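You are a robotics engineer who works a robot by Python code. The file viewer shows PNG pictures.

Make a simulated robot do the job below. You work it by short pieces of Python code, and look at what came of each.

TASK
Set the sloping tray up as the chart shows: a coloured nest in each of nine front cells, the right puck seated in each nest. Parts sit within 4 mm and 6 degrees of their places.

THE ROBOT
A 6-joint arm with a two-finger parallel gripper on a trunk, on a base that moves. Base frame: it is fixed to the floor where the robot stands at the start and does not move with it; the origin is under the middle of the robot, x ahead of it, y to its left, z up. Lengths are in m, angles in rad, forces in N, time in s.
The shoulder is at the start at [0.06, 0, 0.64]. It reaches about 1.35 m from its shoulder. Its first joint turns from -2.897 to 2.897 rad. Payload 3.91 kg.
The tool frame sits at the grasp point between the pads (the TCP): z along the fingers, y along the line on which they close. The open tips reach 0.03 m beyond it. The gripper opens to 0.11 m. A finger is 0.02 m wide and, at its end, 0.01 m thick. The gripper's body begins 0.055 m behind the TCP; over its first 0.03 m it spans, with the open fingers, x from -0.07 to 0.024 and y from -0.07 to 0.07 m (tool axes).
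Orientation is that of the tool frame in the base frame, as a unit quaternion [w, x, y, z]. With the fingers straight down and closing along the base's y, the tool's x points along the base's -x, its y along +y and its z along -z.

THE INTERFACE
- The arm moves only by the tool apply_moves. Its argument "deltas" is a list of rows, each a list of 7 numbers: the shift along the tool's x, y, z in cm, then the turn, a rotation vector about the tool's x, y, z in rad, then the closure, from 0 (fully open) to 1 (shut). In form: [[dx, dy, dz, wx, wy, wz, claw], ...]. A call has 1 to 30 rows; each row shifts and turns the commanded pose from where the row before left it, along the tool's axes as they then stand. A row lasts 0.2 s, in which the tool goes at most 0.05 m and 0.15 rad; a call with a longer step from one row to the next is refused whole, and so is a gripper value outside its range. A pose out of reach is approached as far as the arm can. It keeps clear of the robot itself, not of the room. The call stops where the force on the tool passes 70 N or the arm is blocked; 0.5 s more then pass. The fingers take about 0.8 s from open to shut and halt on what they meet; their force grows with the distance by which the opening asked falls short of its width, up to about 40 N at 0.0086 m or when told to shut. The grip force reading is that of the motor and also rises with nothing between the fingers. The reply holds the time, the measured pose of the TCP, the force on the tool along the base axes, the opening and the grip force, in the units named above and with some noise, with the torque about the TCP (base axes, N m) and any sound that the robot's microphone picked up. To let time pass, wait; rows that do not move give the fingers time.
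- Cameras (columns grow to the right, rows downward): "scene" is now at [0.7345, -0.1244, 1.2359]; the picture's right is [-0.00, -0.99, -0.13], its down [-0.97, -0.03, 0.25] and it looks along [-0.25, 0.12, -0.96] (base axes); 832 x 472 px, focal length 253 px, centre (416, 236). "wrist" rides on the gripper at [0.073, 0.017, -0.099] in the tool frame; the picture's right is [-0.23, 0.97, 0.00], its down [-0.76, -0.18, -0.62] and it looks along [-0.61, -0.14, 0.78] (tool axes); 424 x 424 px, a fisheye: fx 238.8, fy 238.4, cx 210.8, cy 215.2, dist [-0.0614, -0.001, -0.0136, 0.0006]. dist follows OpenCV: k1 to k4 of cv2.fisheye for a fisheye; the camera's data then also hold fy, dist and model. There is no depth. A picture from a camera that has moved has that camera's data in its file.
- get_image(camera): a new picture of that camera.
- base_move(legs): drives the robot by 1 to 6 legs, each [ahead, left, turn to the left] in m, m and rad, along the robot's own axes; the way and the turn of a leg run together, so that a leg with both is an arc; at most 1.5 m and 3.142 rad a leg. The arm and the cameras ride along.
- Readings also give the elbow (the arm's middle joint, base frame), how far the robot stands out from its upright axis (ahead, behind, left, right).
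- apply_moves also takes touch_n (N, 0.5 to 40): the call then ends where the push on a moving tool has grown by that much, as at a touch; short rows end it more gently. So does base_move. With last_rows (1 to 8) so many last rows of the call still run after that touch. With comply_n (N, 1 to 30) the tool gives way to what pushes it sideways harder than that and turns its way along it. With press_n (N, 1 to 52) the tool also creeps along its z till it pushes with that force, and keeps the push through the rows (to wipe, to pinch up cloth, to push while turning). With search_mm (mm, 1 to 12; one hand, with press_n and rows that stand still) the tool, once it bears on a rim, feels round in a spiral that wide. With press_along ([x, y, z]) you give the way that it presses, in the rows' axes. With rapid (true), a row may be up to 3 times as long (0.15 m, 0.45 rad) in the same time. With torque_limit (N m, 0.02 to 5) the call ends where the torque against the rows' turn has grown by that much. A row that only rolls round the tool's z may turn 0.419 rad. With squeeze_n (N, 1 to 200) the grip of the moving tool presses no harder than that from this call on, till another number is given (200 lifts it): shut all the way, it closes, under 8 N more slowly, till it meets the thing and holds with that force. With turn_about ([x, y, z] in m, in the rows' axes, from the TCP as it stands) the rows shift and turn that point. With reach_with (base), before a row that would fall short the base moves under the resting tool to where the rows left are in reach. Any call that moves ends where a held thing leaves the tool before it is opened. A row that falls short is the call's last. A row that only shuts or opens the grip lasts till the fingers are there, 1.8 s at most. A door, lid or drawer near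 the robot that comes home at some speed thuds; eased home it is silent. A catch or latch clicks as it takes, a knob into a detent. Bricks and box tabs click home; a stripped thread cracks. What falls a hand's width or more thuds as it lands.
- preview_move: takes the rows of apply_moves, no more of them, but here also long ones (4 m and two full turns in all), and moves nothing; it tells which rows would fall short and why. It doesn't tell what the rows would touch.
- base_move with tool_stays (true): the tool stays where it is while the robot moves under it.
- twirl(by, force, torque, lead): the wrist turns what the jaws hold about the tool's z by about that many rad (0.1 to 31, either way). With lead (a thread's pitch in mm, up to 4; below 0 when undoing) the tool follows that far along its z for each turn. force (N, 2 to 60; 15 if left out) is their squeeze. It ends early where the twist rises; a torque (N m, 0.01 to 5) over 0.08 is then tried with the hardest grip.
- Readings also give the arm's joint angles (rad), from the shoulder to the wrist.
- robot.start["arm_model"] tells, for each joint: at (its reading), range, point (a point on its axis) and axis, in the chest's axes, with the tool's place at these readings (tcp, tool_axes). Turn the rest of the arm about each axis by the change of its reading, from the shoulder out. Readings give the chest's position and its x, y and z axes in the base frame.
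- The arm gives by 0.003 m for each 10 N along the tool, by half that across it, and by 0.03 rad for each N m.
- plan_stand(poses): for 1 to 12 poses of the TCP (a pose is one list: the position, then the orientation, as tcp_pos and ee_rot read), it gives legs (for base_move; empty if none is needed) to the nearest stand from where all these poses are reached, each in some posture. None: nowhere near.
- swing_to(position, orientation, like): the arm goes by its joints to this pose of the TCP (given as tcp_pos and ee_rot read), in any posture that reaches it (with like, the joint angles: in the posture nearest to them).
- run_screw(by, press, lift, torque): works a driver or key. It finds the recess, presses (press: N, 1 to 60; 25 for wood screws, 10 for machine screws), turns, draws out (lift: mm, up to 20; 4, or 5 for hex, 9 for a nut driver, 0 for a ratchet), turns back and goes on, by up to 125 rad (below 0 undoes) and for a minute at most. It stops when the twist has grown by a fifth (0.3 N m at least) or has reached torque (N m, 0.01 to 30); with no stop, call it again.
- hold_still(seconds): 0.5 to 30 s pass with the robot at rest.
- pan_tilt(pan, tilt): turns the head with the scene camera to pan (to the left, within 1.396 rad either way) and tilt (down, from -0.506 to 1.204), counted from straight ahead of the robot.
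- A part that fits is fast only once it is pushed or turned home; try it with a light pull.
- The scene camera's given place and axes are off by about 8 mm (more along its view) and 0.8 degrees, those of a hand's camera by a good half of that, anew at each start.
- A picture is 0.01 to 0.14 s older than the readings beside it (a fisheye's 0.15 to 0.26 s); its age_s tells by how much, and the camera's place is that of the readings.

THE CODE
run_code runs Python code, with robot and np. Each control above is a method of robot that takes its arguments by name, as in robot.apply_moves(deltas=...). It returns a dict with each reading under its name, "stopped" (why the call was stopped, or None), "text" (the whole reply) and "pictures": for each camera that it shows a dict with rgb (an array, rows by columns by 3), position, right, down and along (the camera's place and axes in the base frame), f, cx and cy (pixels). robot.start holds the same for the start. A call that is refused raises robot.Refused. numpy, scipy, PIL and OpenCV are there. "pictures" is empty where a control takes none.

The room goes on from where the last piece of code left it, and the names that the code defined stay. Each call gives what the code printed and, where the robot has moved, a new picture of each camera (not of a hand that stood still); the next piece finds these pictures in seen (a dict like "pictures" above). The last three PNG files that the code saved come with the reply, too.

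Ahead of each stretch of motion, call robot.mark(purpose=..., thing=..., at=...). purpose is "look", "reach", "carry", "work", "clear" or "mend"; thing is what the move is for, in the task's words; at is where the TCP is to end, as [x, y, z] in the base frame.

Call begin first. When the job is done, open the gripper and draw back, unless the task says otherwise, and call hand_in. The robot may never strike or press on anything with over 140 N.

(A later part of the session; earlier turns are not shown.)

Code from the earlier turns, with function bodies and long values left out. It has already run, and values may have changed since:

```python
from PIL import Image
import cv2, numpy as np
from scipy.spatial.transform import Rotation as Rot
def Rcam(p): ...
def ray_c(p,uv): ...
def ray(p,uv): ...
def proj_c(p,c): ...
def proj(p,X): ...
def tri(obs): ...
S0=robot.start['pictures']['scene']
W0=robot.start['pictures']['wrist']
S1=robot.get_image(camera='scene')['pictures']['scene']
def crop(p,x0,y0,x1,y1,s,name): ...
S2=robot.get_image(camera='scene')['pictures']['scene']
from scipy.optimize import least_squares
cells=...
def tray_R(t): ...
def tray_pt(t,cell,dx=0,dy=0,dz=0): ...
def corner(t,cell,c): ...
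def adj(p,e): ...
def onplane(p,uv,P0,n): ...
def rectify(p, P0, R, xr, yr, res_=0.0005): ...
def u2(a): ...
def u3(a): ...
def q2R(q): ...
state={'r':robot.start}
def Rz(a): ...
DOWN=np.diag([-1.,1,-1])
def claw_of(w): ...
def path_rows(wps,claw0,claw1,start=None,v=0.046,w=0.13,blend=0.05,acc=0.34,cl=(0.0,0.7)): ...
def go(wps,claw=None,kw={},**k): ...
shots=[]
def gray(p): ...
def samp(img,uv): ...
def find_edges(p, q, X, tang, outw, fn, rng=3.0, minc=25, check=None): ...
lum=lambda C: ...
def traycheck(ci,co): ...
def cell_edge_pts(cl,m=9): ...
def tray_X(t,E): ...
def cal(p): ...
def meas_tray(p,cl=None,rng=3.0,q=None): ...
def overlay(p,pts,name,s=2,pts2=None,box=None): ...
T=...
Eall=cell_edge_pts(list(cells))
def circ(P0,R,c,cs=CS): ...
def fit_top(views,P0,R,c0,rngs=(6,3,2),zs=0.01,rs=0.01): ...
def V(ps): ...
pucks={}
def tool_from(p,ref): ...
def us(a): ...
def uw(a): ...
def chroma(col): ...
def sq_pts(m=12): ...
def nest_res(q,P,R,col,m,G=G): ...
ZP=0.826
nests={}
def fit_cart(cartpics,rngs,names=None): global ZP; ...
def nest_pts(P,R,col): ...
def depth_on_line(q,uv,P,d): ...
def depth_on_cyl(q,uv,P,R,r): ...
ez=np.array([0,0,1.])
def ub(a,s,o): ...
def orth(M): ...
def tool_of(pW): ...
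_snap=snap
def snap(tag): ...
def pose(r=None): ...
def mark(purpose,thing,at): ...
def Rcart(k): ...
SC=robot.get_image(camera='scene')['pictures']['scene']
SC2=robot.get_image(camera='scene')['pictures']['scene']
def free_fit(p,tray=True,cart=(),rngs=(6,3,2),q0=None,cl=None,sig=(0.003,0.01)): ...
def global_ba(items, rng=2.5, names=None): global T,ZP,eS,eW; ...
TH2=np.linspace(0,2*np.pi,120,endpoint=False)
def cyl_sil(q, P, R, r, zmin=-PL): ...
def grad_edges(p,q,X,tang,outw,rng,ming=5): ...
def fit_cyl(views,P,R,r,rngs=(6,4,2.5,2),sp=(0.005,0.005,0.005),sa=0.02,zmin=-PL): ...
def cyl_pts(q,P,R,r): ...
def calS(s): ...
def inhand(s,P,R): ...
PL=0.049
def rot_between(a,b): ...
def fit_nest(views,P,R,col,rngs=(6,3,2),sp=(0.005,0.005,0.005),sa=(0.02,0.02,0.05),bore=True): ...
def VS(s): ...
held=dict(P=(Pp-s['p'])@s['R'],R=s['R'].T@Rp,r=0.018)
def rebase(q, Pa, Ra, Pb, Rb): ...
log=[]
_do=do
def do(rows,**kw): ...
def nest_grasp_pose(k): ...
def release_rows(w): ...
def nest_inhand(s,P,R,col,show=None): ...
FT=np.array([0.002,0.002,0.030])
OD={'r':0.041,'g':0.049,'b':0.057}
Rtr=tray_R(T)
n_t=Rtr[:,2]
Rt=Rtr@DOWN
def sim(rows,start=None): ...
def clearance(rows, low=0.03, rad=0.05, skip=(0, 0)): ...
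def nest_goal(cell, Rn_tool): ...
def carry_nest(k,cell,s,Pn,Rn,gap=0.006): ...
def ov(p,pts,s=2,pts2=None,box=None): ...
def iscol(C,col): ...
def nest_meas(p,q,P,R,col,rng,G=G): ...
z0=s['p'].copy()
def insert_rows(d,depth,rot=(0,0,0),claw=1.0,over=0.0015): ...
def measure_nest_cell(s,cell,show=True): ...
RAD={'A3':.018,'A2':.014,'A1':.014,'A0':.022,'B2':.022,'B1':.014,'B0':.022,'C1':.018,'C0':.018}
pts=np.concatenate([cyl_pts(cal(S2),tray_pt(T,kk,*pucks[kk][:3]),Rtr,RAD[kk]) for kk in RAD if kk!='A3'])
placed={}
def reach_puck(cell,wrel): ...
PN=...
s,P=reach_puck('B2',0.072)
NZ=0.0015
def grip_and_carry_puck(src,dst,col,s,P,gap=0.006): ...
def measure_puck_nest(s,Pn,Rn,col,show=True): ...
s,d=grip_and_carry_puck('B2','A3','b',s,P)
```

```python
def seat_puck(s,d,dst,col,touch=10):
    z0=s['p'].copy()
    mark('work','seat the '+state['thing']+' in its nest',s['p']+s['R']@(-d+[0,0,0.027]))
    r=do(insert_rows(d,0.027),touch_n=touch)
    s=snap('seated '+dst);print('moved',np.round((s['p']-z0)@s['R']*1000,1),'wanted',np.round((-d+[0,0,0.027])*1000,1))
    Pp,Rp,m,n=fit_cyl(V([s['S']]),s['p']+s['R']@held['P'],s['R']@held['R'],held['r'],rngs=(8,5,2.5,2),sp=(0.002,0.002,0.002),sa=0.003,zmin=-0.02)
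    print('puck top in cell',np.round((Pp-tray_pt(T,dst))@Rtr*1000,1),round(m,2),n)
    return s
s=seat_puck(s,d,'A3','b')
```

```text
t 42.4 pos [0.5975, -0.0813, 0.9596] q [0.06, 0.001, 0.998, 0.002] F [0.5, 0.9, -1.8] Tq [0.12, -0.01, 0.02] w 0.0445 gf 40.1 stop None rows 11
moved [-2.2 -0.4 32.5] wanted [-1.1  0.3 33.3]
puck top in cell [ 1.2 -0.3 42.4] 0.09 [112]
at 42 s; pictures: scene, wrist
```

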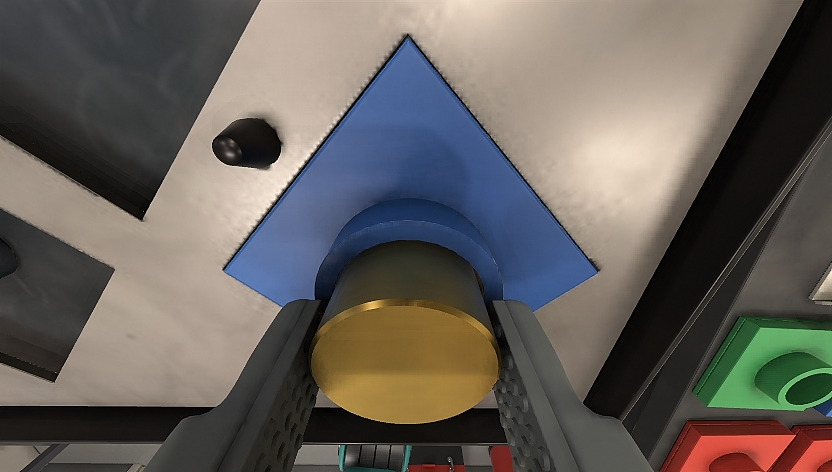

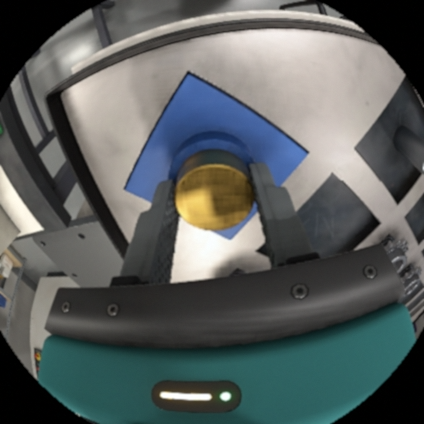

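```python
def chain():
    Rc=np.eye(3);E=[]
    for L in log:
        for r_ in L['rows']: Rc=Rc@Rot.from_rotvec(r_[3:6]).as_matrix()
        E.append(q2R(L['r']['ee_rot'])@Rc.T)
    return Rot.from_matrix(np.array(E)).mean().as_matrix()
R00=chain();Rc=R00.copy();pc=log[0]['p0'].copy()
for L in log:
    pc,Rc=sim(L['rows'],(pc,Rc))[-1]
    print(len(L['rows']),np.round((np.array(L['r']['tcp_pos'])-pc)*1000,1),np.round(Rot.from_matrix(Rc.T@q2R(L['r']['ee_rot'])).as_rotvec()*1000,1),L['r']['ft_force'],bool(L['r']['stopped']))
```

```text
1 [ 1.2  0.3 -0.2] [ 1.   2.3 -3.3] [-0.1, -0.4, -0.5] False
10 [0.5 1.1 1.4] [-2.3 -0.7 -0.1] [0.9, -1.2, 1.6] False
1 [0.9 1.1 0.6] [-0.8  3.  -0.1] [-0.2, 1.0, 3.7] False
21 [ 0.5  1.2 -0.9] [ 0.6  1.6 -0.7] [0.0, -0.1, -2.1] False
8 [0.2 1.2 3.4] [-1.5  3.6 -2.5] [-0.7, 0.9, -1.4] True
1 [1.6 0.9 4.2] [ 4.6 -2.4 -0.9] [1.1, 0.3, 0.0] False
8 [1.2 1.4 3.7] [-1.3 -1.3 -2.6] [0.5, -0.4, -0.7] False
1 [1.  1.3 3.6] [-0.9 -1.3  3.4] [0.3, -0.8, 0.8] False
8 [-0.5  1.4  2.2] [ 2.7 -0.1  3. ] [-0.5, 0.1, -6.6] False
11 [ 0.3 -0.1  4.8] [ 0.7 -2.1  3.1] [0.5, 0.9, -1.8] False
at 42 s; pictures: none, as the robot has not moved
```

```python
cmd={'p':pc+np.array([0.0006,0.0011,0.0034]),'R':Rc}
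def pose(r=None):
    if r is None: return cmd['p'].copy(),cmd['R'].copy()
    return np.array(r['tcp_pos']),q2R(r['ee_rot'])
def do(rows,**kw):
    p0,R0=pose();r=_do(rows,**kw);log.append(dict(p0=p0,R0=R0,rows=rows,r={k:v for k,v in r.items() if k!='pictures'}))
    p,R=sim(rows,(p0,R0))[-1];pm,Rm=pose(r)
    if r['stopped']:
        if np.linalg.norm(pm-p)>0.02: p,R=pm,Rm
        else: p=p+R[:,2]*((pm-p)@R[:,2])
    elif len(rows)>3 and 'touch_n' not in kw:
        p=p+0.25*(pm-p);R=R@Rot.from_rotvec(0.15*Rot.from_matrix(R.T@Rm).as_rotvec()).as_matrix()
    cmd.update(p=p,R=R);return r
def fetch_nest(k,wrel,lift=0.0):
    tgt,Rc=nest_grasp_pose(k);p0,Ra=pose();H=0.03+0.043+0.03
    w1=p0+n_t*(H-(p0-T[:3])@n_t);up=tgt+ez*(0.075+lift)
    f=np.clip((-0.25-w1[1])/(up[1]-w1[1]),0.25,0.75);w2=w1+(up-w1)*f;w2[2]=max(w1[2]-0.01,1.01);w2[0]=min(w2[0],0.46)
    wps=[(w1,Ra,0.025),(w2,None,0.12),(up,Rc,0.04),(tgt,Rc)]
    rows=path_rows(wps,claw_of(wrel),claw_of(OD[k[0]]+0.02),v=0.048)
    cl=clearance(rows,0.03,0.04,(3,0));print(len(rows),'clear',cl);assert cl[0]>0.012 and cl[1]>0.02
    pv=robot.preview_move(deltas=rows)['text'];assert pv.startswith('every row'),pv
    mark('clear',state['thing'],w1);do(release_rows(wrel))
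    state['thing']={'r':'red','g':'green','b':'blue'}[k[0]]+' nest'
    mark('reach',state['thing'],tgt);r=do(rows)
    s=snap('at '+k);print(s['p']-tgt,Rot.from_matrix(Rc.T@s['R']).as_rotvec())
    Pn,Rn,m,n=fit_nest(V([s['S']]),np.r_[nests[k][:2],ZP],Rz(nests[k][2]),k[0],rngs=(12,6,3,2),sa=(0.003,0.003,0.05));print('nest in tool',np.round((Pn-s['p'])@s['R']*1000,1),round(m,2),n)
    return s,Pn,Rn
k='g1';s,Pn,Rn=fetch_nest(k,0.060)
```

```text
13 clear (0.039, 0.014)
Traceback (most recent call last):
  File "code35", line 29, in <module>
    k='g1';s,Pn,Rn=fetch_nest(k,0.060)
                   ~~~~~~~~~~^^^^^^^^^
  File "code35", line 21, in fetch_nest
    cl=clearance(rows,0.03,0.04,(3,0));print(len(rows),'clear',cl);assert cl[0]>0.012 and cl[1]>0.02
                                                                          ^^^^^^^^^^^^^^^^^^^^^^^^^^
AssertionError
at 42 s; pictures: none, as the robot has not moved
```

```python
for sh in shots:
    r=sh['r'];print(sh['tag'],r['stands out'],np.round([r['stands out'][0]-0.0024-sh['p'][0],r['stands out'][3]+0.0013+sh['p'][1]],3),r['head pan, tilt'])
for nm,o in(('foot L',[(cal(S0),u2((1253,610))),(cal(S1),u2((680,410))),(cal(SC),u2((1093,906)))]),('top L',[(cal(S1),u2((877,280))),(cal(SC),u2((603,692))),(cal(W0),u3((103,603)))]),('foot R',[(cal(SC2),np.array([609,242])),(cal(S1),u2((1560/2*0+ (320+890/6)*2,(105+398/6)*2)))])):
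    print(nm,tri(o))
```

```text
start [0.762, 0.305, 0.305, 0.305] [0.108 0.169] [0.0, 0.499]
hoverA3 [0.68, 0.305, 0.305, 0.305] [0.095 0.221] [0.0, 0.499]
graspA3 [0.687, 0.305, 0.305, 0.305] [0.095 0.219] [0.0, 0.499]
hover g3 [0.42, 0.305, 0.305, 0.785] [0.102 0.099] [0.0, 0.499]
hover g3 b [0.42, 0.305, 0.305, 0.786] [0.102 0.099] [-0.002, 0.499]
above g3 [0.424, 0.305, 0.305, 0.784] [0.102 0.098] [-0.002, 0.499]
in g3 [0.421, 0.305, 0.305, 0.786] [0.103 0.1  ] [-0.002, 0.499]
at b3 [0.305, 0.305, 0.305, 0.771] [0.121 0.101] [-0.002, 0.499]
grip b3 [0.305, 0.305, 0.305, 0.771] [0.119 0.102] [-0.002, 0.499]
above A3 [0.698, 0.305, 0.305, 0.305] [0.096 0.227] [-0.002, 0.499]
in A3 [0.698, 0.305, 0.305, 0.305] [0.096 0.226] [-0.002, 0.499]
at puck B2 [0.783, 0.305, 0.305, 0.305] [0.096 0.322] [-0.002, 0.499]
grip puck B2 [0.783, 0.305, 0.305, 0.305] [0.095 0.322] [-0.002, 0.499]
puck above A3 [0.691, 0.305, 0.305, 0.305] [0.096 0.226] [-0.002, 0.499]
seated A3 [0.696, 0.305, 0.305, 0.305] [0.095 0.226] [-0.002, 0.499]
foot L (array([ 0.5188 , -0.42458,  0.80643]), [0.9310440900192039, 0.2729534910908915, 1.82932169485638])
top L (array([ 0.66844, -0.42393,  1.06691]), [0.24000395426597804, 1.8447711244758582, 1.1922667272333887])
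foot R (array([ 0.51768, -0.84239,  0.81212]), [2.1699569867931614, 0.5695005849366611])
at 42 s; pictures: none, as the robot has not moved
```

```python
EXTRA={'g1':-0.42,'b1':-0.33,'g2':-0.25}
def Rcart(k): return Rz(nests[k][2]-np.pi/4+EXTRA.get(k,0))@DOWN
k='g1';s,Pn,Rn=fetch_nest(k,0.060)
```

```text
15 clear (0.038, 0.042)
t 43.4 pos [0.5976, -0.0816, 0.9597] q [0.058, 0.001, 0.998, 0.001] F [-0.3, 0.7, 0.4] Tq [-0.03, 0.01, 0.0] w 0.0597 gf 0.0 stop None rows 1
  > mean force: [-0.28, 0.13, -2.28]
t 46.8 pos [0.4484, -0.4211, 0.8502] q [0.0, 0.588, 0.809, -0.001] F [-0.4, 0.7, -0.8] Tq [0.03, -0.01, -0.03] w 0.0687 gf 0.1 stop None rows 15
[-0.00097  0.00007 -0.00043] [ 0.0032   0.00007 -0.00165]
nest in tool [ 2.4  3.9 32.6] 0.29 [(30, 48)]
at 47 s; pictures: scene, wrist
```

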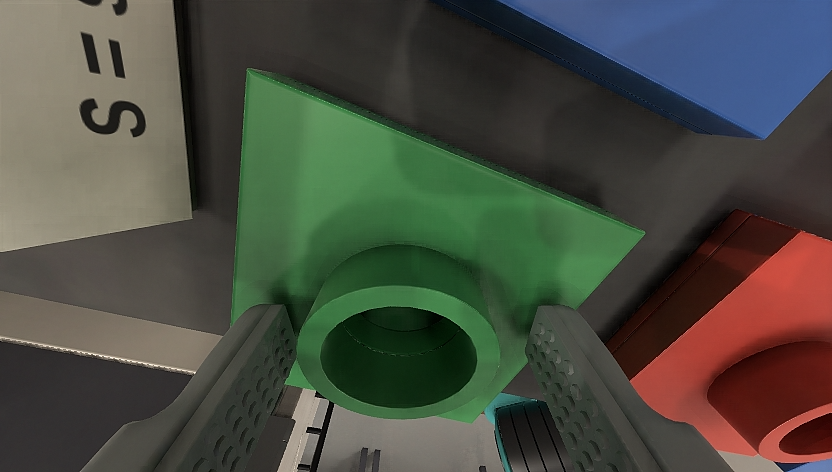

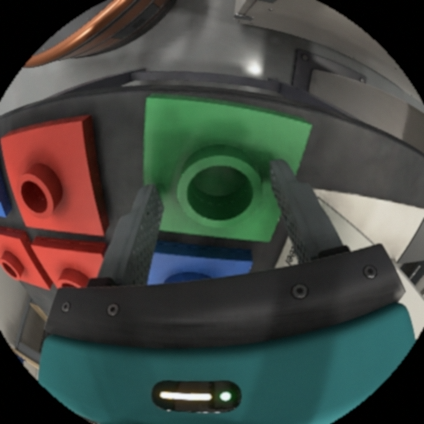

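```python
def grip_and_carry_nest(k,cell,Pn,Rn,gap=0.007,with_puck=False):
    held.clear();held['with_puck']=with_puck
    r=do([[0.]*6+[1.0]]);assert abs(r['gripper_width']-OD[k[0]])<0.004
    s=snap('grip '+k)
    Pn,Rn,m,n=fit_nest(V([s['S']]),Pn,Rn,k[0],rngs=(12,6,2.5,2),sa=(0.005,0.005,0.05))
    held.update(P=(Pn-s['p'])@s['R'],R=s['R'].T@Rn,col=k[0]);print('held',np.round(held['P']*1000,1),held['R'][:,2],round(m,2),n)
    Rg=nest_goal(cell,held['R']);Rtool=Rg@held['R'].T
    tgt=tray_pt(T,cell,0,0,0.015+gap)-Rtool@held['P'];p0,Ra=pose()
    up=tgt+n_t*0.07;w1=p0+ez*0.075
    f=np.clip((-0.27-w1[1])/(up[1]-w1[1]),0.3,0.75);w2=w1+(up-w1)*f;w2[2]=max(up[2]-0.005,1.025);w2[0]=min(w2[0],0.46)
    rows=path_rows([(w1,Ra,0.04),(w2,None,0.12),(up,Rtool,0.03),(tgt,Rtool)],1,1,v=0.048,acc=0.3)
    cl=clearance(rows,0.048,0.07,(0,4));print(len(rows),'clear',cl);assert cl[0]>0.012 and cl[1]>0.02
    pv=robot.preview_move(deltas=rows[:30])['text'];assert pv.startswith('every row'),pv
    mark('carry',state['thing']+' to its cell',tgt-n_t*(0.0135+gap))
    if len(rows)>30: do(rows[:-30]);rows=rows[-30:]
    r=do(rows)
    s=snap('above '+cell);print(s['p']-tgt,Rot.from_matrix(Rtool.T@s['R']).as_rotvec())
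    return s,measure_nest_cell(s,cell)
def measure_nest_cell(s,cell,show=True):
    out=[];others=[c for c in cells if c!=cell and c not in placed]
    for c in 'SW':
        if c=='S': q,e,m,n=free_fit(s[c],True,(),rngs=(3,2),sig=(0.0005,0.001),cl=others)
        else: q,e,m,n=free_fit(s[c],True,(),rngs=(3,2),sig=(0.0003,0.0005),cl=others)
        P,R,m2,n2=fit_nest([(s[c],q)],s['p']+s['R']@held['P'],s['R']@held['R'],held['col'],rngs=(10,5,2.5,2),sp=(0.002,0.002,0.002),sa=(0.01,0.01,0.02))
        Rg=nest_goal(cell,held['R']);d=(P-R[:,2]*0.015-tray_pt(T,cell))@s['R'];w=Rot.from_matrix(Rg@R.T).as_rotvec()@s['R']
        print(c,'cam',np.round(e*1000,1),round(m,2),n,'| bottom rel cell mouth',np.round(d*1000,2),'turn needed',np.round(w,4),round(m2,2),n2,'in hand',np.round((P-s['p'])@s['R']*1000,1));out.append((d,w))
        if show: Image.fromarray(ov(s[c],proj(q,tray_X(T,Eall)),*( (2,proj(q,nest_pts(P,R,held['col'])),(116,0,716,472)) if c=='S' else (4,proj(q,nest_pts(P,R,held['col'])),(90,40,350,276))))).save(c+'.png')
    return out
s,o=grip_and_carry_nest(k,'B2',Pn,Rn)
```

```text
t 48.7 pos [0.4481, -0.4195, 0.8522] q [0.0, 0.588, 0.809, 0.0] F [-0.1, 0.3, 0.6] Tq [-0.03, -0.02, 0.01] w 0.0491 gf 40.0 stop None rows 1
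  > mean force: [0.05, 0.06, 0.08]
held [ 3.5  0.2 31.1] [-0.00355  0.00315 -0.99999] 0.19 [(33, 37)]
17 clear (0.036, 0.049)
t 53.3 pos [0.6901, 0.0132, 0.9705] q [0.063, 0.204, 0.977, 0.015] F [0.3, -0.1, -2.6] Tq [0.02, 0.02, 0.04] w 0.0491 gf 40.3 stop None rows 17
[0.00043 0.00084 0.00033] [-0.0027  -0.00219 -0.00495]
S cam [0.2 0.4 0.2 1.7 0.2 1.6] 0.15 30 | bottom rel cell mouth [-3.28 -0.01 -8.51] turn needed [-0.0126  0.0761 -0.0346] 0.17 [(16, 9)] in hand [ 1.5 -0.7 29.9]
W cam [-0.4 -1.3  0.   0.2 -0.  -0.1] 0.28 77 | bottom rel cell mouth [-1.4   2.79 -5.49] turn needed [-0.0013  0.0039  0.0034] 0.11 [(37, 37)] in hand [ 2.3  2.  32.9]
at 53 s; pictures: scene, wrist, S.png, W.png
```

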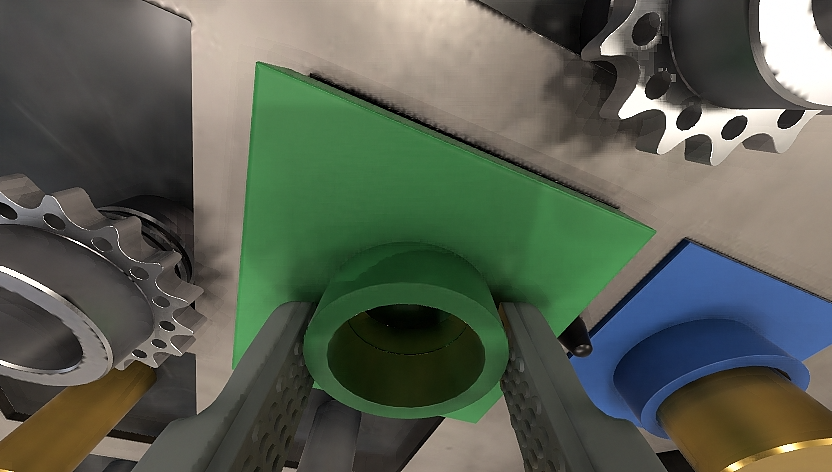

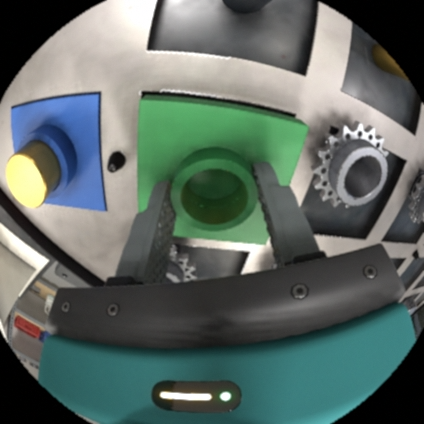

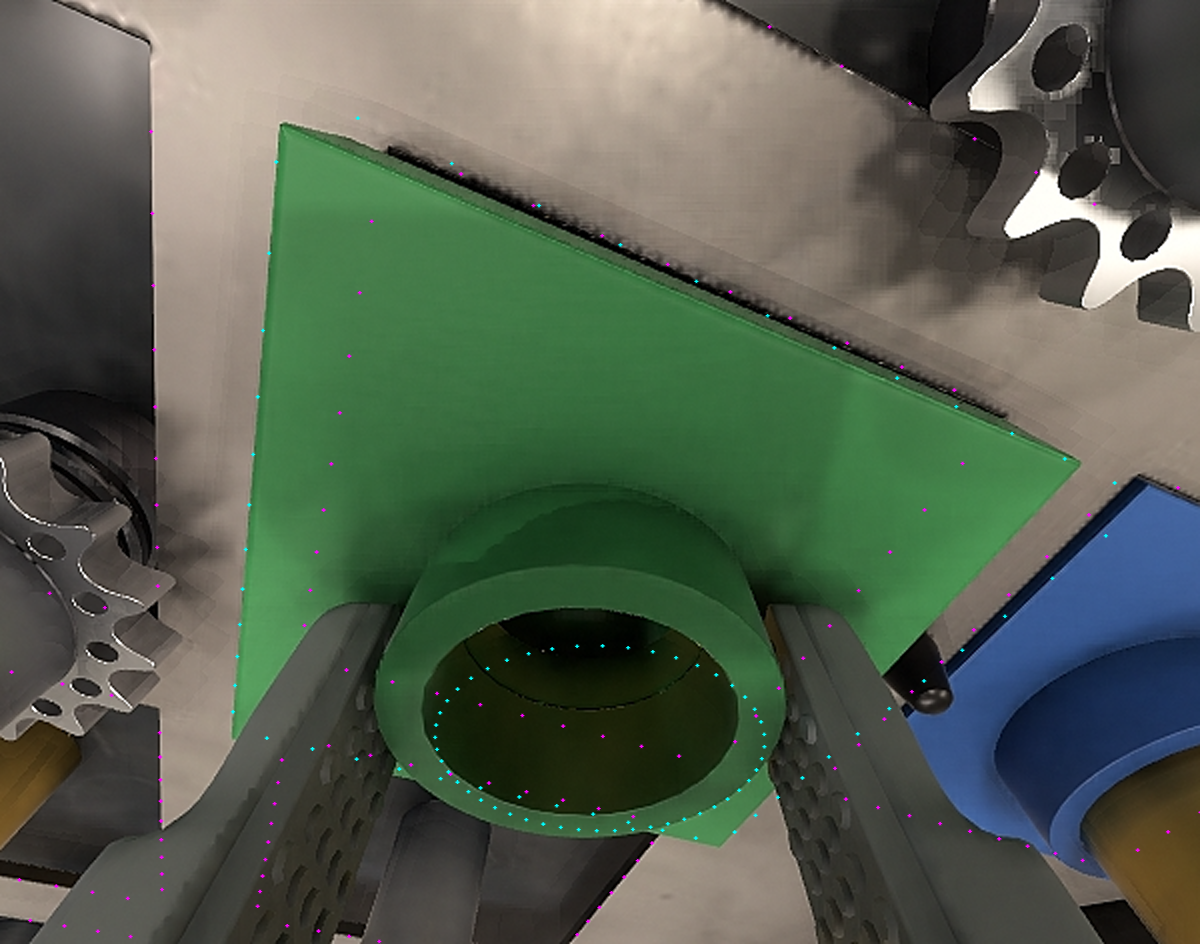

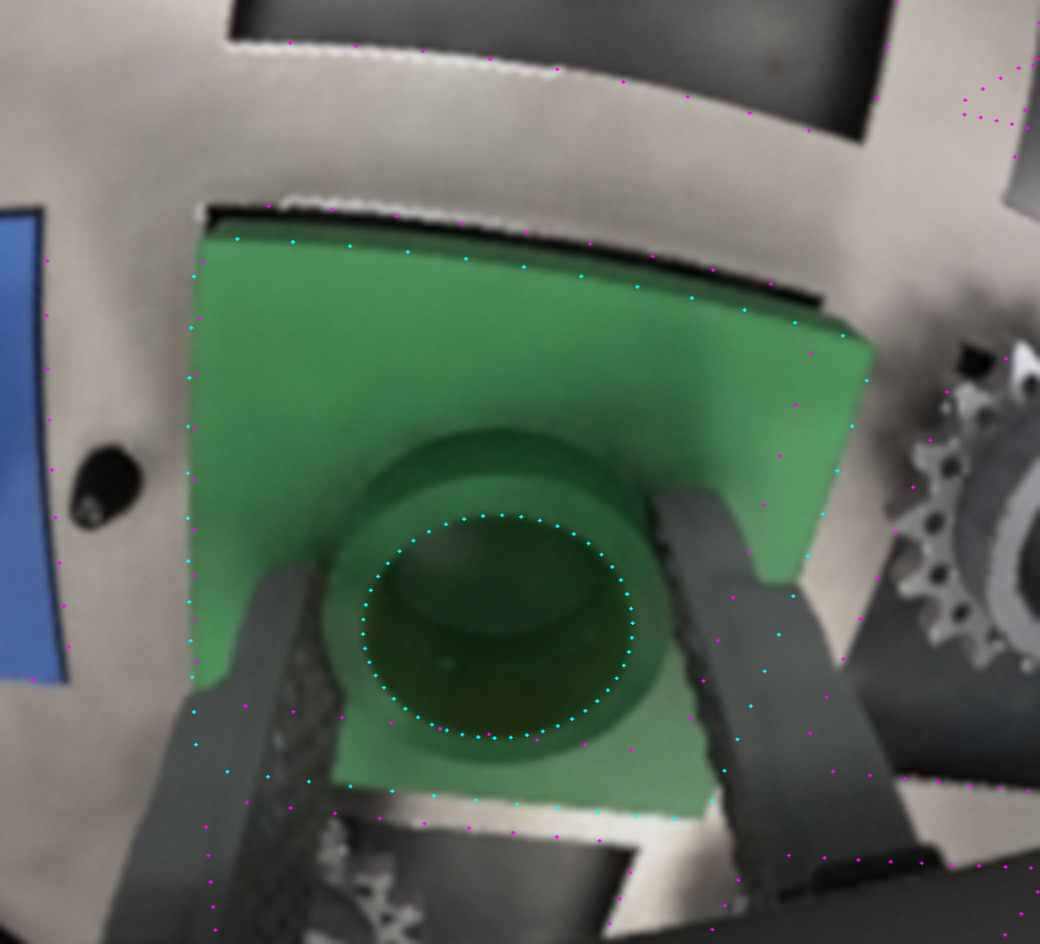

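```python
rel=[]
for sh in shots[4:]:
    p_,R_=pose(sh['r']);rel.append(((sh['S']['position']-p_)@R_,R_.T@orth(Rcam(sh['S']))))
    print(sh['tag'],np.round(rel[-1][0]*1000,1),np.round((sh['W']['position']-p_)@R_*1000,1))
PST=np.mean([a for a,b in rel],0);RST=orth(np.mean([b for a,b in rel],0));print(PST)
for sh in shots[4:]: sh['p'],sh['R']=tool_from(sh['S'],(PST,RST))
def snap(tag):
    s=_snap(tag);s['p'],s['R']=tool_from(s['S'],(PST,RST));return s
sg=shots[-2]
Pn,Rn,m,n=fit_nest(V([sg['S']]),Pn,Rn,'g',rngs=(12,6,2.5,2),sa=(0.005,0.005,0.05))
held.update(P=(Pn-sg['p'])@sg['R'],R=sg['R'].T@Rn);print('held',held['P']*1000,m,n)
def measure_nest_cell(s,cell,show=True):
    out=[];others=[c for c in cells if c!=cell and c not in placed]
    q,e,m,n=free_fit(s['S'],True,(),rngs=(3,2),sig=(0.0003,0.0005),cl=others)
    P,R,m2,n2=fit_nest([(s['S'],q)],s['p']+s['R']@held['P'],s['R']@held['R'],held['col'],rngs=(12,6,2.5,2),sp=(0.001,0.001,0.001),sa=(0.004,0.004,0.005))
    def rep(c,P,R,q):
        Rg=nest_goal(cell,held['R']);d=(P-R[:,2]*0.015-tray_pt(T,cell))@s['R'];w=Rot.from_matrix(Rg@R.T).as_rotvec()@s['R']
        print(c,'cam',np.round(e*1000,1),round(m,2),n,'| bottom rel cell mouth',np.round(d*1000,2),'turn needed',np.round(w,4),round(m2,2),n2,'in hand',np.round((P-s['p'])@s['R']*1000,1));out.append((d,w))
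        if show: Image.fromarray(ov(s[c],proj(q,tray_X(T,Eall)),*( (2,proj(q,nest_pts(P,R,held['col'])),(116,0,716,472)) if c=='S' else (4,proj(q,nest_pts(P,R,held['col'])),(90,40,350,276))))).save(c+'.png')
    rep('S',P,R,q)
    # cross-check: place the wrist camera by the nest, and see how well it then sees the tray
    qw=cal(s['W']);P2,R2,m2,n2=fit_nest([(s['W'],qw)],P,R,held['col'],rngs=(6,3,2),sp=(0.002,0.002,0.002),sa=(0.003,0.003,0.003))
    q1=rebase(qw,P2,R2,P,R);q,e,m,n=free_fit(s['W'],True,(),rngs=(4,2.5,2),sig=(0.001,0.002),cl=others,q0=q1)
    D=Rcam(q)@np.linalg.inv(Rcam(q1));rep('W',q['position']+D@(P-q1['position']),orth(D@R),q)
    return out
o=measure_nest_cell(s,'B2')
```

```text
hover g3 b [-58.9   0.5 -30.5] [ 73.5  17.1 -99.3]
above g3 [-58.6  -0.7 -29.8] [ 73.6  15.2 -98.1]
in g3 [-58.7  -0.6 -30.5] [ 74.3  15.9 -98.7]
at b3 [-58.2  -0.3 -27.9] [ 74.9  16.2 -97.1]
grip b3 [-57.9   0.1 -29.7] [ 75.   17.2 -98.1]
above A3 [-58.3   0.2 -30.1] [ 75.   17.8 -97.7]
in A3 [-58.9  -0.4 -29.8] [ 74.6  16.6 -98.6]
at puck B2 [-58.3   0.3 -29.1] [ 74.8  16.9 -97.2]
grip puck B2 [-58.3   0.2 -29.1] [ 74.1  17.7 -97.7]
puck above A3 [-59.4  -0.  -30.2] [ 73.   17.  -99.2]
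seated A3 [-58.5   1.4 -30.2] [ 73.   17.8 -98.8]
at g1 [-57.9  -0.  -30.7] [ 75.2  16.6 -99.1]
grip g1 [-58.8  -0.2 -28.7] [ 73.1  16.9 -96. ]
above B2 [-58.6   0.2 -29.6] [ 74.   16.7 -98.8]
[-0.05854  0.00005 -0.02973]
held [ 2.47179  0.45941 32.80063] 0.1913971641727894 [(33, 37)]
S cam [ 0.1 -0.   0.4  0.1  0.3  0.1] 0.12 29 | bottom rel cell mouth [-1.61  2.88 -4.97] turn needed [0.0032 0.0012 0.0045] 0.15 [(27, 34)] in hand [ 1.5  1.5 33.1]
W cam [-0.2  0.2 -0.3  0.9  0.5  0.5] 0.25 77 | bottom rel cell mouth [-1.41  2.77 -5.23] turn needed [0.0041 0.0004 0.0045] 0.12 [(37, 37)] in hand [ 1.7  1.4 32.8]
at 53 s; pictures: S.png, W.png
```

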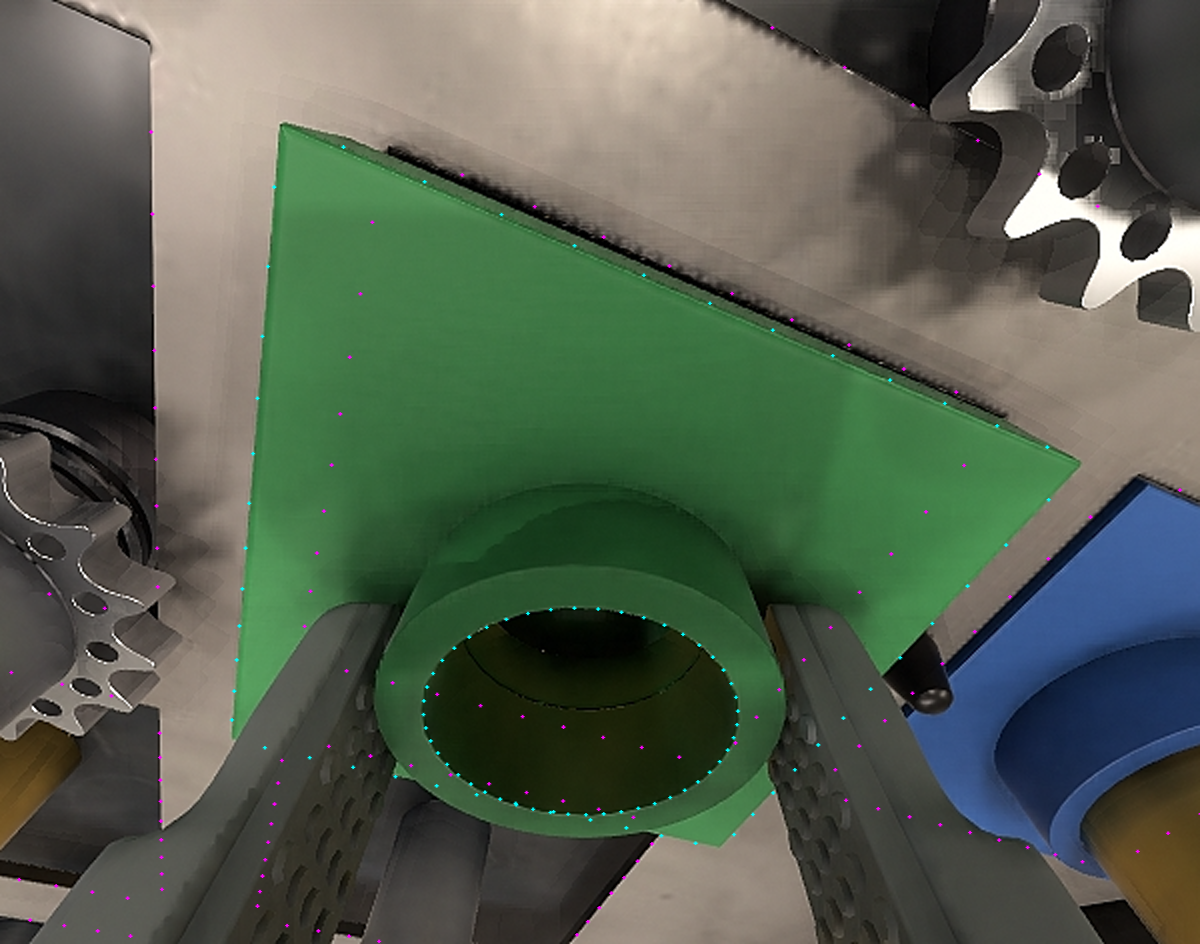

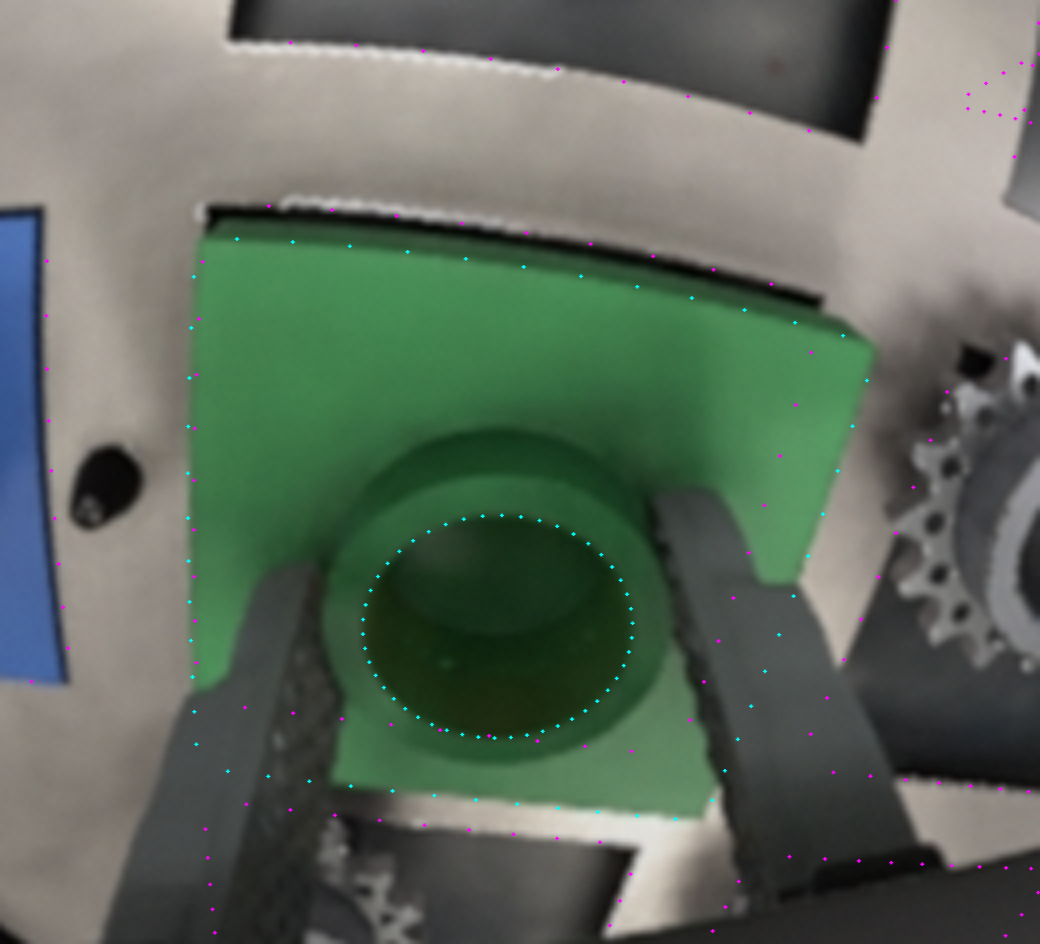

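```python
def seat_nest(s,o,cell,touch=8):
    d=0.6*o[0][0]+0.4*o[1][0];w=0.5*(o[0][1]+o[1][1])
    assert np.linalg.norm((o[0][0]-o[1][0])[:2])<0.0012 and abs(w).max()<0.03,'disagree'
    z0=s['p'].copy()
    mark('work','set the '+state['thing']+' into its cell',s['p']+s['R']@(-d+[0,0,0.0135]))
    r=do(insert_rows(d,0.0135,rot=w,over=0.001),touch_n=touch)
    s=snap('in '+cell);print('moved',np.round((s['p']-z0)@s['R']*1000,1),'wanted',np.round((-d+[0,0,0.0135])*1000,1))
    o=measure_nest_cell(s,cell,False);d=o[0][0]
    if d[2]>0.0115: placed[cell]=((s['R']@d)@Rtr)[:2];print('IN',placed[cell])
    return s
s=seat_nest(s,o,'B2')
```

```text
t 55.2 pos [0.6895, 0.0105, 0.9526] q [0.061, 0.207, 0.976, 0.014] F [-2.4, -1.0, 1.8] Tq [-0.08, 0.3, 0.01] w 0.0491 gf 40.0 stop None rows 8
moved [ 1.6 -3.9 17.9] wanted [ 1.5 -2.8 18.6]
S cam [ 0.5 -0.6  0.2 -0.1 -0.   0.1] 0.08 21 | bottom rel cell mouth [-0.32 -1.42 13.01] turn needed [ 0.001  -0.0024 -0.0017] 0.16 [(35, 32)] in hand [ 1.1  1.1 33.2]
W cam [-0.1 -0.5 -0.1 -0.2 -0.3 -1.6] 0.2 57 | bottom rel cell mouth [ 0.17 -1.49 13.2 ] turn needed [-0.0002 -0.0025 -0.0006] 0.11 [(37, 36)] in hand [ 1.6  1.  33.4]
IN [-0.00024 -0.00138]
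at 55 s; pictures: scene, wrist
```

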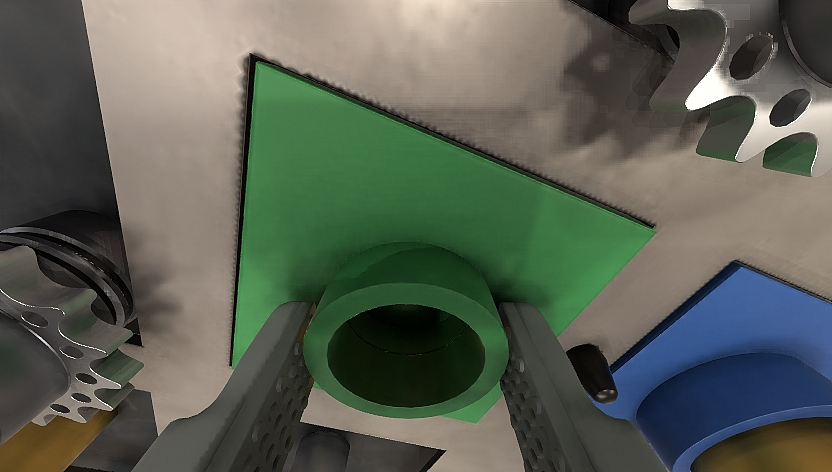

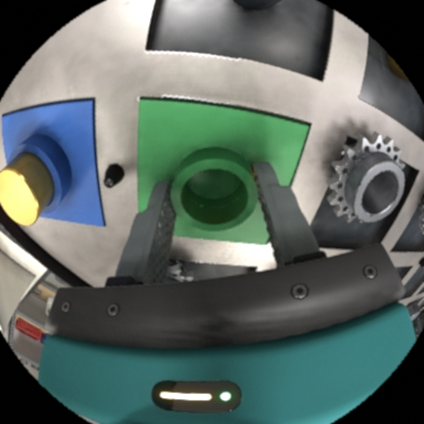

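```python
def reach_puck(cell,wrel):
    c=pucks[cell];tgt=tray_pt(T,cell,c[0],c[1],0.0365-0.017)-Rt@FT;p0,Ra=pose()
    mark('clear',state['thing'],p0+n_t*0.06)
    do(release_rows(wrel))
    h0=(p0-T[:3])@n_t;H=0.03+0.043+0.027
    mark('reach',PN[cell],tgt)
    go([(p0+n_t*(H-h0),Ra,0.025),(tgt+n_t*(H-(tgt-T[:3])@n_t),Rt,0.022),(tgt,Rt)],claw=claw_of(2*c[3]+0.024),v=0.042,acc=0.3)
    s=snap('at puck '+cell);print(s['p']-tgt,Rot.from_matrix(Rt.T@s['R']).as_rotvec())
    P,R,m,n=fit_cyl(VS(s),tray_pt(T,cell,c[0],c[1],0.0365),Rtr,c[3],rngs=(16,8,4,2),sp=(0.005,0.005,0.001),sa=0.003,zmin=-PL)
    print('puck top in tool',np.round((P-s['p'])@s['R']*1000,1),'in cell',np.round((P-tray_pt(T,cell))@Rtr*1000,1),round(m,2),n)
    Image.fromarray(ov(s['S'],proj(cal(s['S']),cyl_pts(cal(s['S']),P,R,c[3])),2,None,(230,150,610,472))).save('a.png')
    return s,P
s,P=reach_puck('C1',0.061)
```

```text
t 56.2 pos [0.6894, 0.0103, 0.9525] q [0.061, 0.208, 0.976, 0.014] F [-0.9, -0.1, -0.6] Tq [0.01, -0.01, -0.01] w 0.0613 gf 0.0 stop None rows 1
  > mean force: [0.07, 0.12, -0.93]
t 59.2 pos [0.7735, 0.2808, 0.976] q [0.06, 0.0, 0.998, -0.002] F [0.2, 0.3, 0.4] Tq [-0.01, 0.0, 0.0] w 0.0601 gf 0.2 stop None rows 12
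[-0.00008  0.00104 -0.0004 ] [ 0.00364  0.00056 -0.0009 ]
puck top in tool [ 0.4  2.3 12.4] in cell [-5.  -3.5 36.7] 0.14 [163, 119]
at 59 s; pictures: scene, wrist, a.png
```

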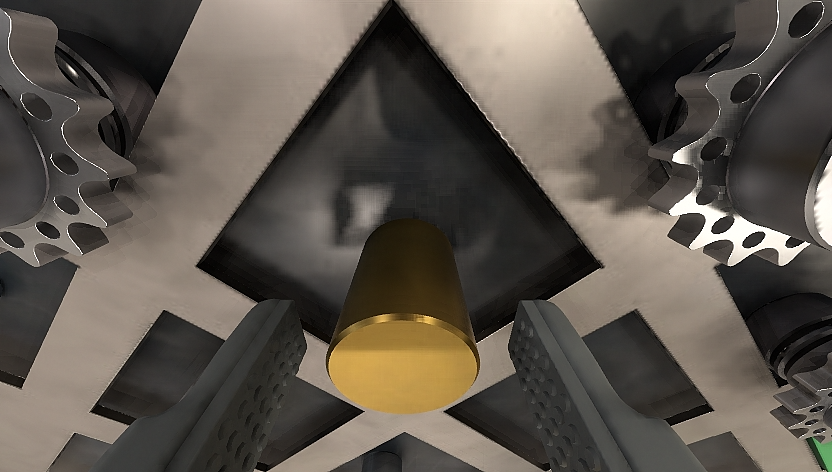

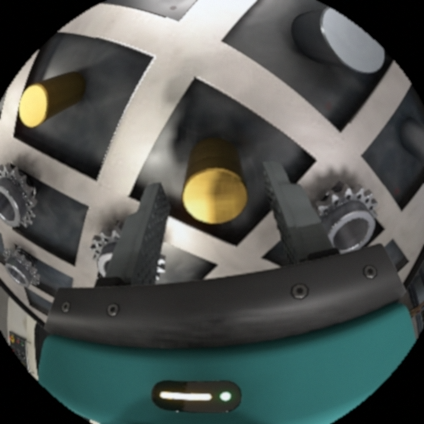

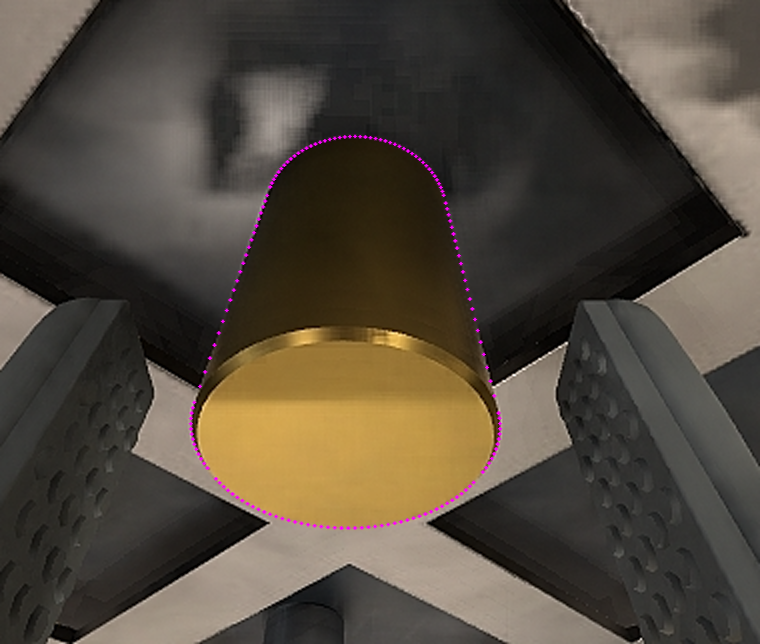

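```python
s,d=grip_and_carry_puck('C1','B2','g',s,P)
```

```text
t 59.9 pos [0.7727, 0.2807, 0.9777] q [0.064, -0.002, 0.998, -0.003] F [-1.8, 0.1, 3.0] Tq [0.04, -0.05, 0.01] w 0.0361 gf 39.5 stop None rows 1
  > mean force: [0.01, 0.28, 0.68]
held [ 2.2  2.2 13.2] [ 0.04034  0.00663 -0.99916] 0.41 [151, 107]
t 62.6 pos [0.6843, 0.0095, 1.0048] q [0.042, -0.001, 0.999, 0.001] F [-0.3, -1.0, -4.2] Tq [0.01, -0.06, 0.03] w 0.0361 gf 40.0 stop None rows 11
[-0.00072 -0.00003  0.00072] [ 0.00263 -0.00348 -0.0019 ]
nest [0.693   0.01204 0.91953] 0.1 [(37, 24)] W diff [ 1.05 -1.1  -0.49] 0.17 [(32, 24)]
S bottom rel bore (tool axes, mm) [ 0.74  0.11 -6.17] tilt [ 0.0284 -0.0078  0.0009] 0.15 [152] top in hand [ 1.6  1.2 13.1]
SW bottom rel bore (tool axes, mm) [ 0.77 -0.18 -6.11] tilt [-0.0015 -0.0024 -0.0001] 0.28 [145, 139] top in hand [ 1.9  2.4 13.2]
nest in cell [-0.2 -1.4  2.2] [-0.1  0.2 -0.2]
at 63 s; pictures: scene, wrist, a.png
```

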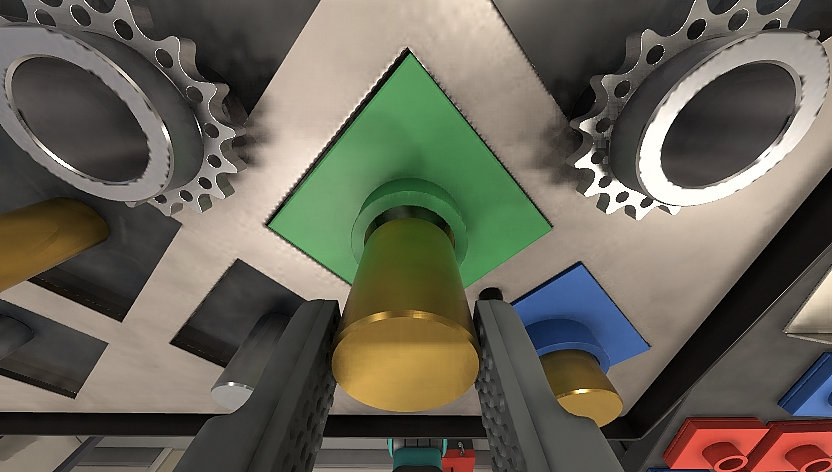

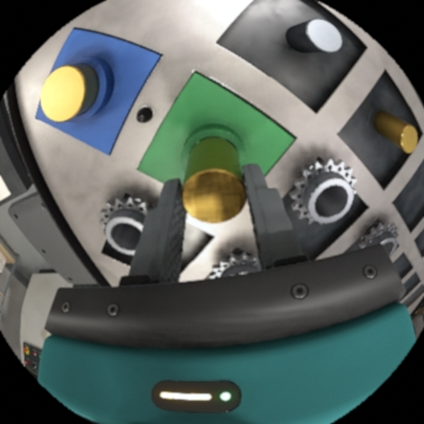

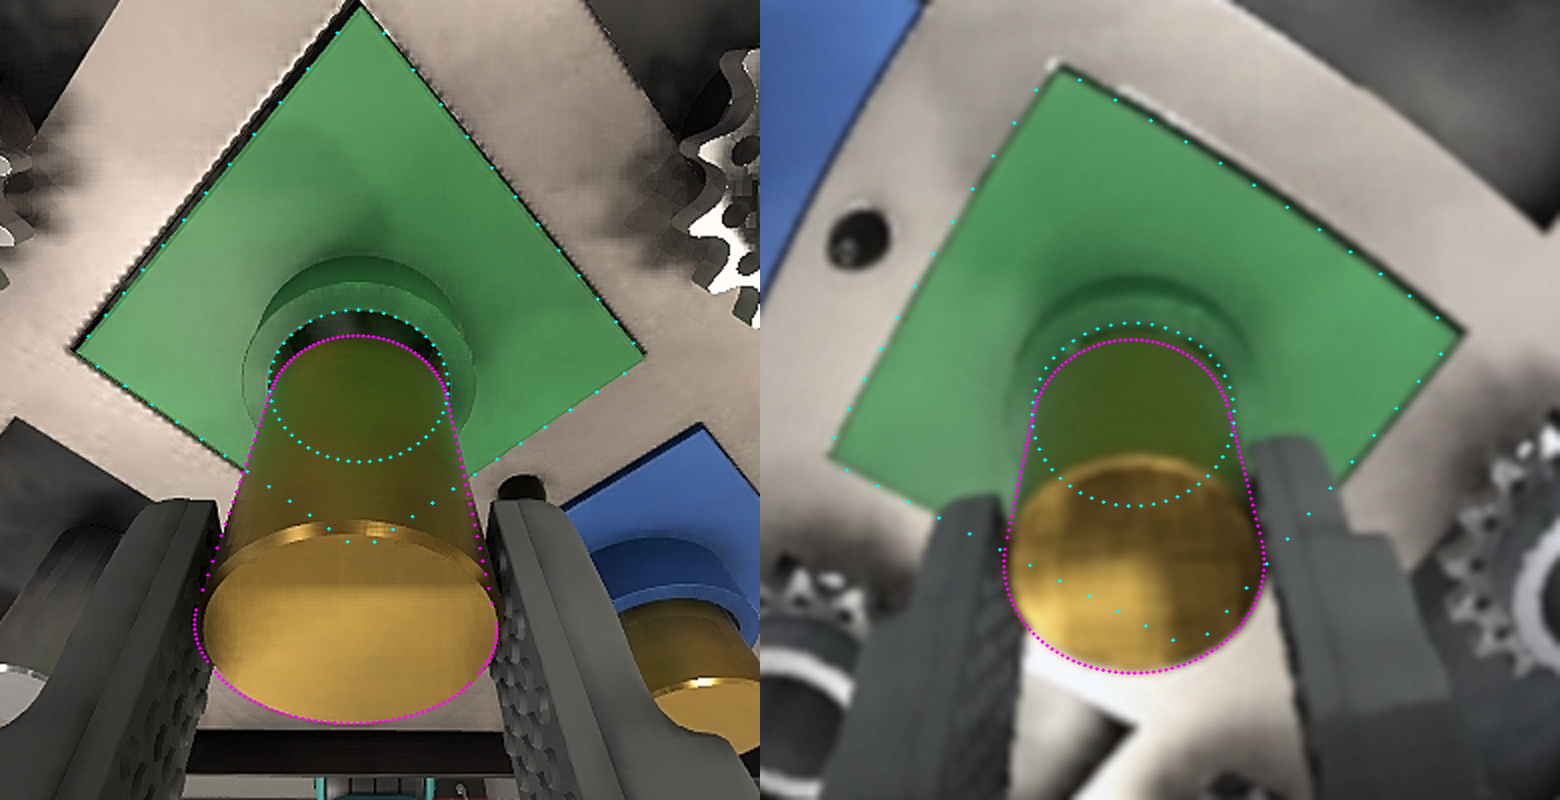

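```python
def cyl_feats(q,P,R,r,ch,PLx,zmin=-1):
    o=(q['position']-P)@R
    cs=np.stack([np.cos(TH2),np.sin(TH2),0*TH2],1);tg=np.cross([0,0,1],cs)
    def vis(nz,nr,X): return ((o-X)*(cs*nr+[0,0,nz])).sum(1)>0
    out=[]
    X=cs*(r-ch);out.append(np.c_[X,tg,cs])
    X=cs*r+[0,0,-ch];out.append(np.c_[X,tg,cs*.7-[0,0,.7]][vis(0,1,X)])
    if zmin<-0.04:
        X=cs*r+[0,0,-PLx];out.append(np.c_[X,tg,cs*.5-[0,0,1]][vis(0,1,X)])
    d=np.hypot(*o[:2])
    for sg in(-1,1):
        a=np.arctan2(o[1],o[0])+sg*np.arccos(r/d);u=np.array([np.cos(a),np.sin(a),0])
        out.append(np.array([[*(u*r+[0,0,z]),0,0,1,*u] for z in np.linspace(-0.006,max(zmin,-PLx)+0.002,25)]))
    return np.concatenate(out)
def fit_cyl2(views,P,R,r,ch=0.001,PLx=0.048,rngs=(2.5,2,1.5,1.5),sp=(0.003,0.003,0.003),sa=(0.01,0.03),zmin=-1):
    x=np.zeros(5)
    def PR(x): return P+R@x[:3],R@Rot.from_rotvec([x[3],x[4],0]).as_matrix()
    for rng in rngs:
        M=[];P1,R1=PR(x)
        for p,q in views:
            E=cyl_feats(q,P1,R1,r,ch,PLx,zmin) if 'model' not in p else cyl_sil(q,P1,R1,r,max(zmin,-PL))
            uv,n,ok=grad_edges(p,q,P1+E[:,:3]@R1.T,E[:,3:6]@R1.T,E[:,6:]@R1.T,rng,4);M.append((q,E[ok,:3],uv[ok],n[ok],0.7 if 'model' in p else 0.3))
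        def res(x):
            P1,R1=PR(x)
            return np.concatenate([((proj(q,P1+E@R1.T)-uv)*n).sum(1)/sg for q,E,uv,n,sg in M]+[x[:3]/np.array(sp),x[3:]/np.array(sa)])
        f=least_squares(res,x,loss='cauchy',x_scale=0.001);x=f.x
    return (*PR(x),np.median(abs(f.fun))*.3,[len(m[1]) for m in M],int((abs(f.fun)<1.5).sum()))
s0=[x for x in shots if x['tag']=='hover g3 b'][0]
for ch in(0.0008,0.001,0.0012):
  for PLx in(0.047,0.048,0.049):
    row=[]
    for sh,P0 in((s0,[0.002,0.0012,0.0092]),(s,[0.0017,0.0015,0.013])):
        P1,R1,m,n,g=fit_cyl2(V([sh['S']]),sh['p']+sh['R']@np.array(P0),sh['R']@DOWN,0.018,ch,PLx,rngs=(4,3,2,1.5,1.5))
        row.append(f"{np.round((P1-sh['p'])@sh['R']*1000,1)} {np.round(R1[:,2]@sh['R'],3)[:2]} {m:.2f} {g}")
    print(ch,PLx,row)
P1,R1,m,n,g=fit_cyl2(V([s['S']]),s['p']+s['R']@np.array(P0),s['R']@DOWN,0.018,0.001,0.048,rngs=(4,3,2,1.5,1.5))
E=cyl_feats(cal(s['S']),P1,R1,0.018,0.001,0.048)
Image.fromarray(ov(s['S'],proj(cal(s['S']),P1+E[:,:3]@R1.T),6,None,(310,195,510,425))).save('a.png')
```

```text
0.0008 0.047 ['[1.5 1.2 9.3] [ 0.007 -0.001] 0.23 189', '[ 0.5  1.6 11.9] [ 0.023 -0.013] 0.34 102']
0.0008 0.048 ['[1.7 1.2 9.4] [ 0.002 -0.001] 0.14 199', '[ 0.8  1.8 12.1] [ 0.017 -0.004] 0.20 123']
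0.0008 0.049 ['[1.9 1.2 9.5] [-0.002  0.   ] 0.30 169', '[ 0.9  2.  12.2] [ 0.01  -0.001] 0.18 118']
0.001 0.047 ['[1.4 1.2 9.1] [ 0.008 -0.001] 0.14 246', '[-0.1  1.7 12.8] [-0.002 -0.007] 0.17 241']
0.001 0.048 ['[1.6 1.2 9.2] [ 0.003 -0.001] 0.11 253', '[ 0.1  1.7 12.9] [-0.006 -0.008] 0.10 245']
0.001 0.049 ['[1.6 1.2 9.2] [ 0.003 -0.001] 0.15 219', '[ 0.2  1.7 13. ] [-0.01  -0.008] 0.17 220']
0.0012 0.047 ['[1.  1.2 8.9] [ 0.002 -0.001] 0.19 176', '[-0.5  1.6 12.5] [-0.008 -0.008] 0.18 171']
0.0012 0.048 ['[1.3 1.2 9.1] [-0.003  0.   ] 0.20 179', '[-0.2  1.7 12.7] [-0.012 -0.008] 0.18 178']
0.0012 0.049 ['[1.7 1.2 9.1] [ 0.004 -0.001] 0.23 156', '[-0.1  1.7 12.8] [-0.016 -0.008] 0.23 161']
at 63 s; pictures: a.png
```

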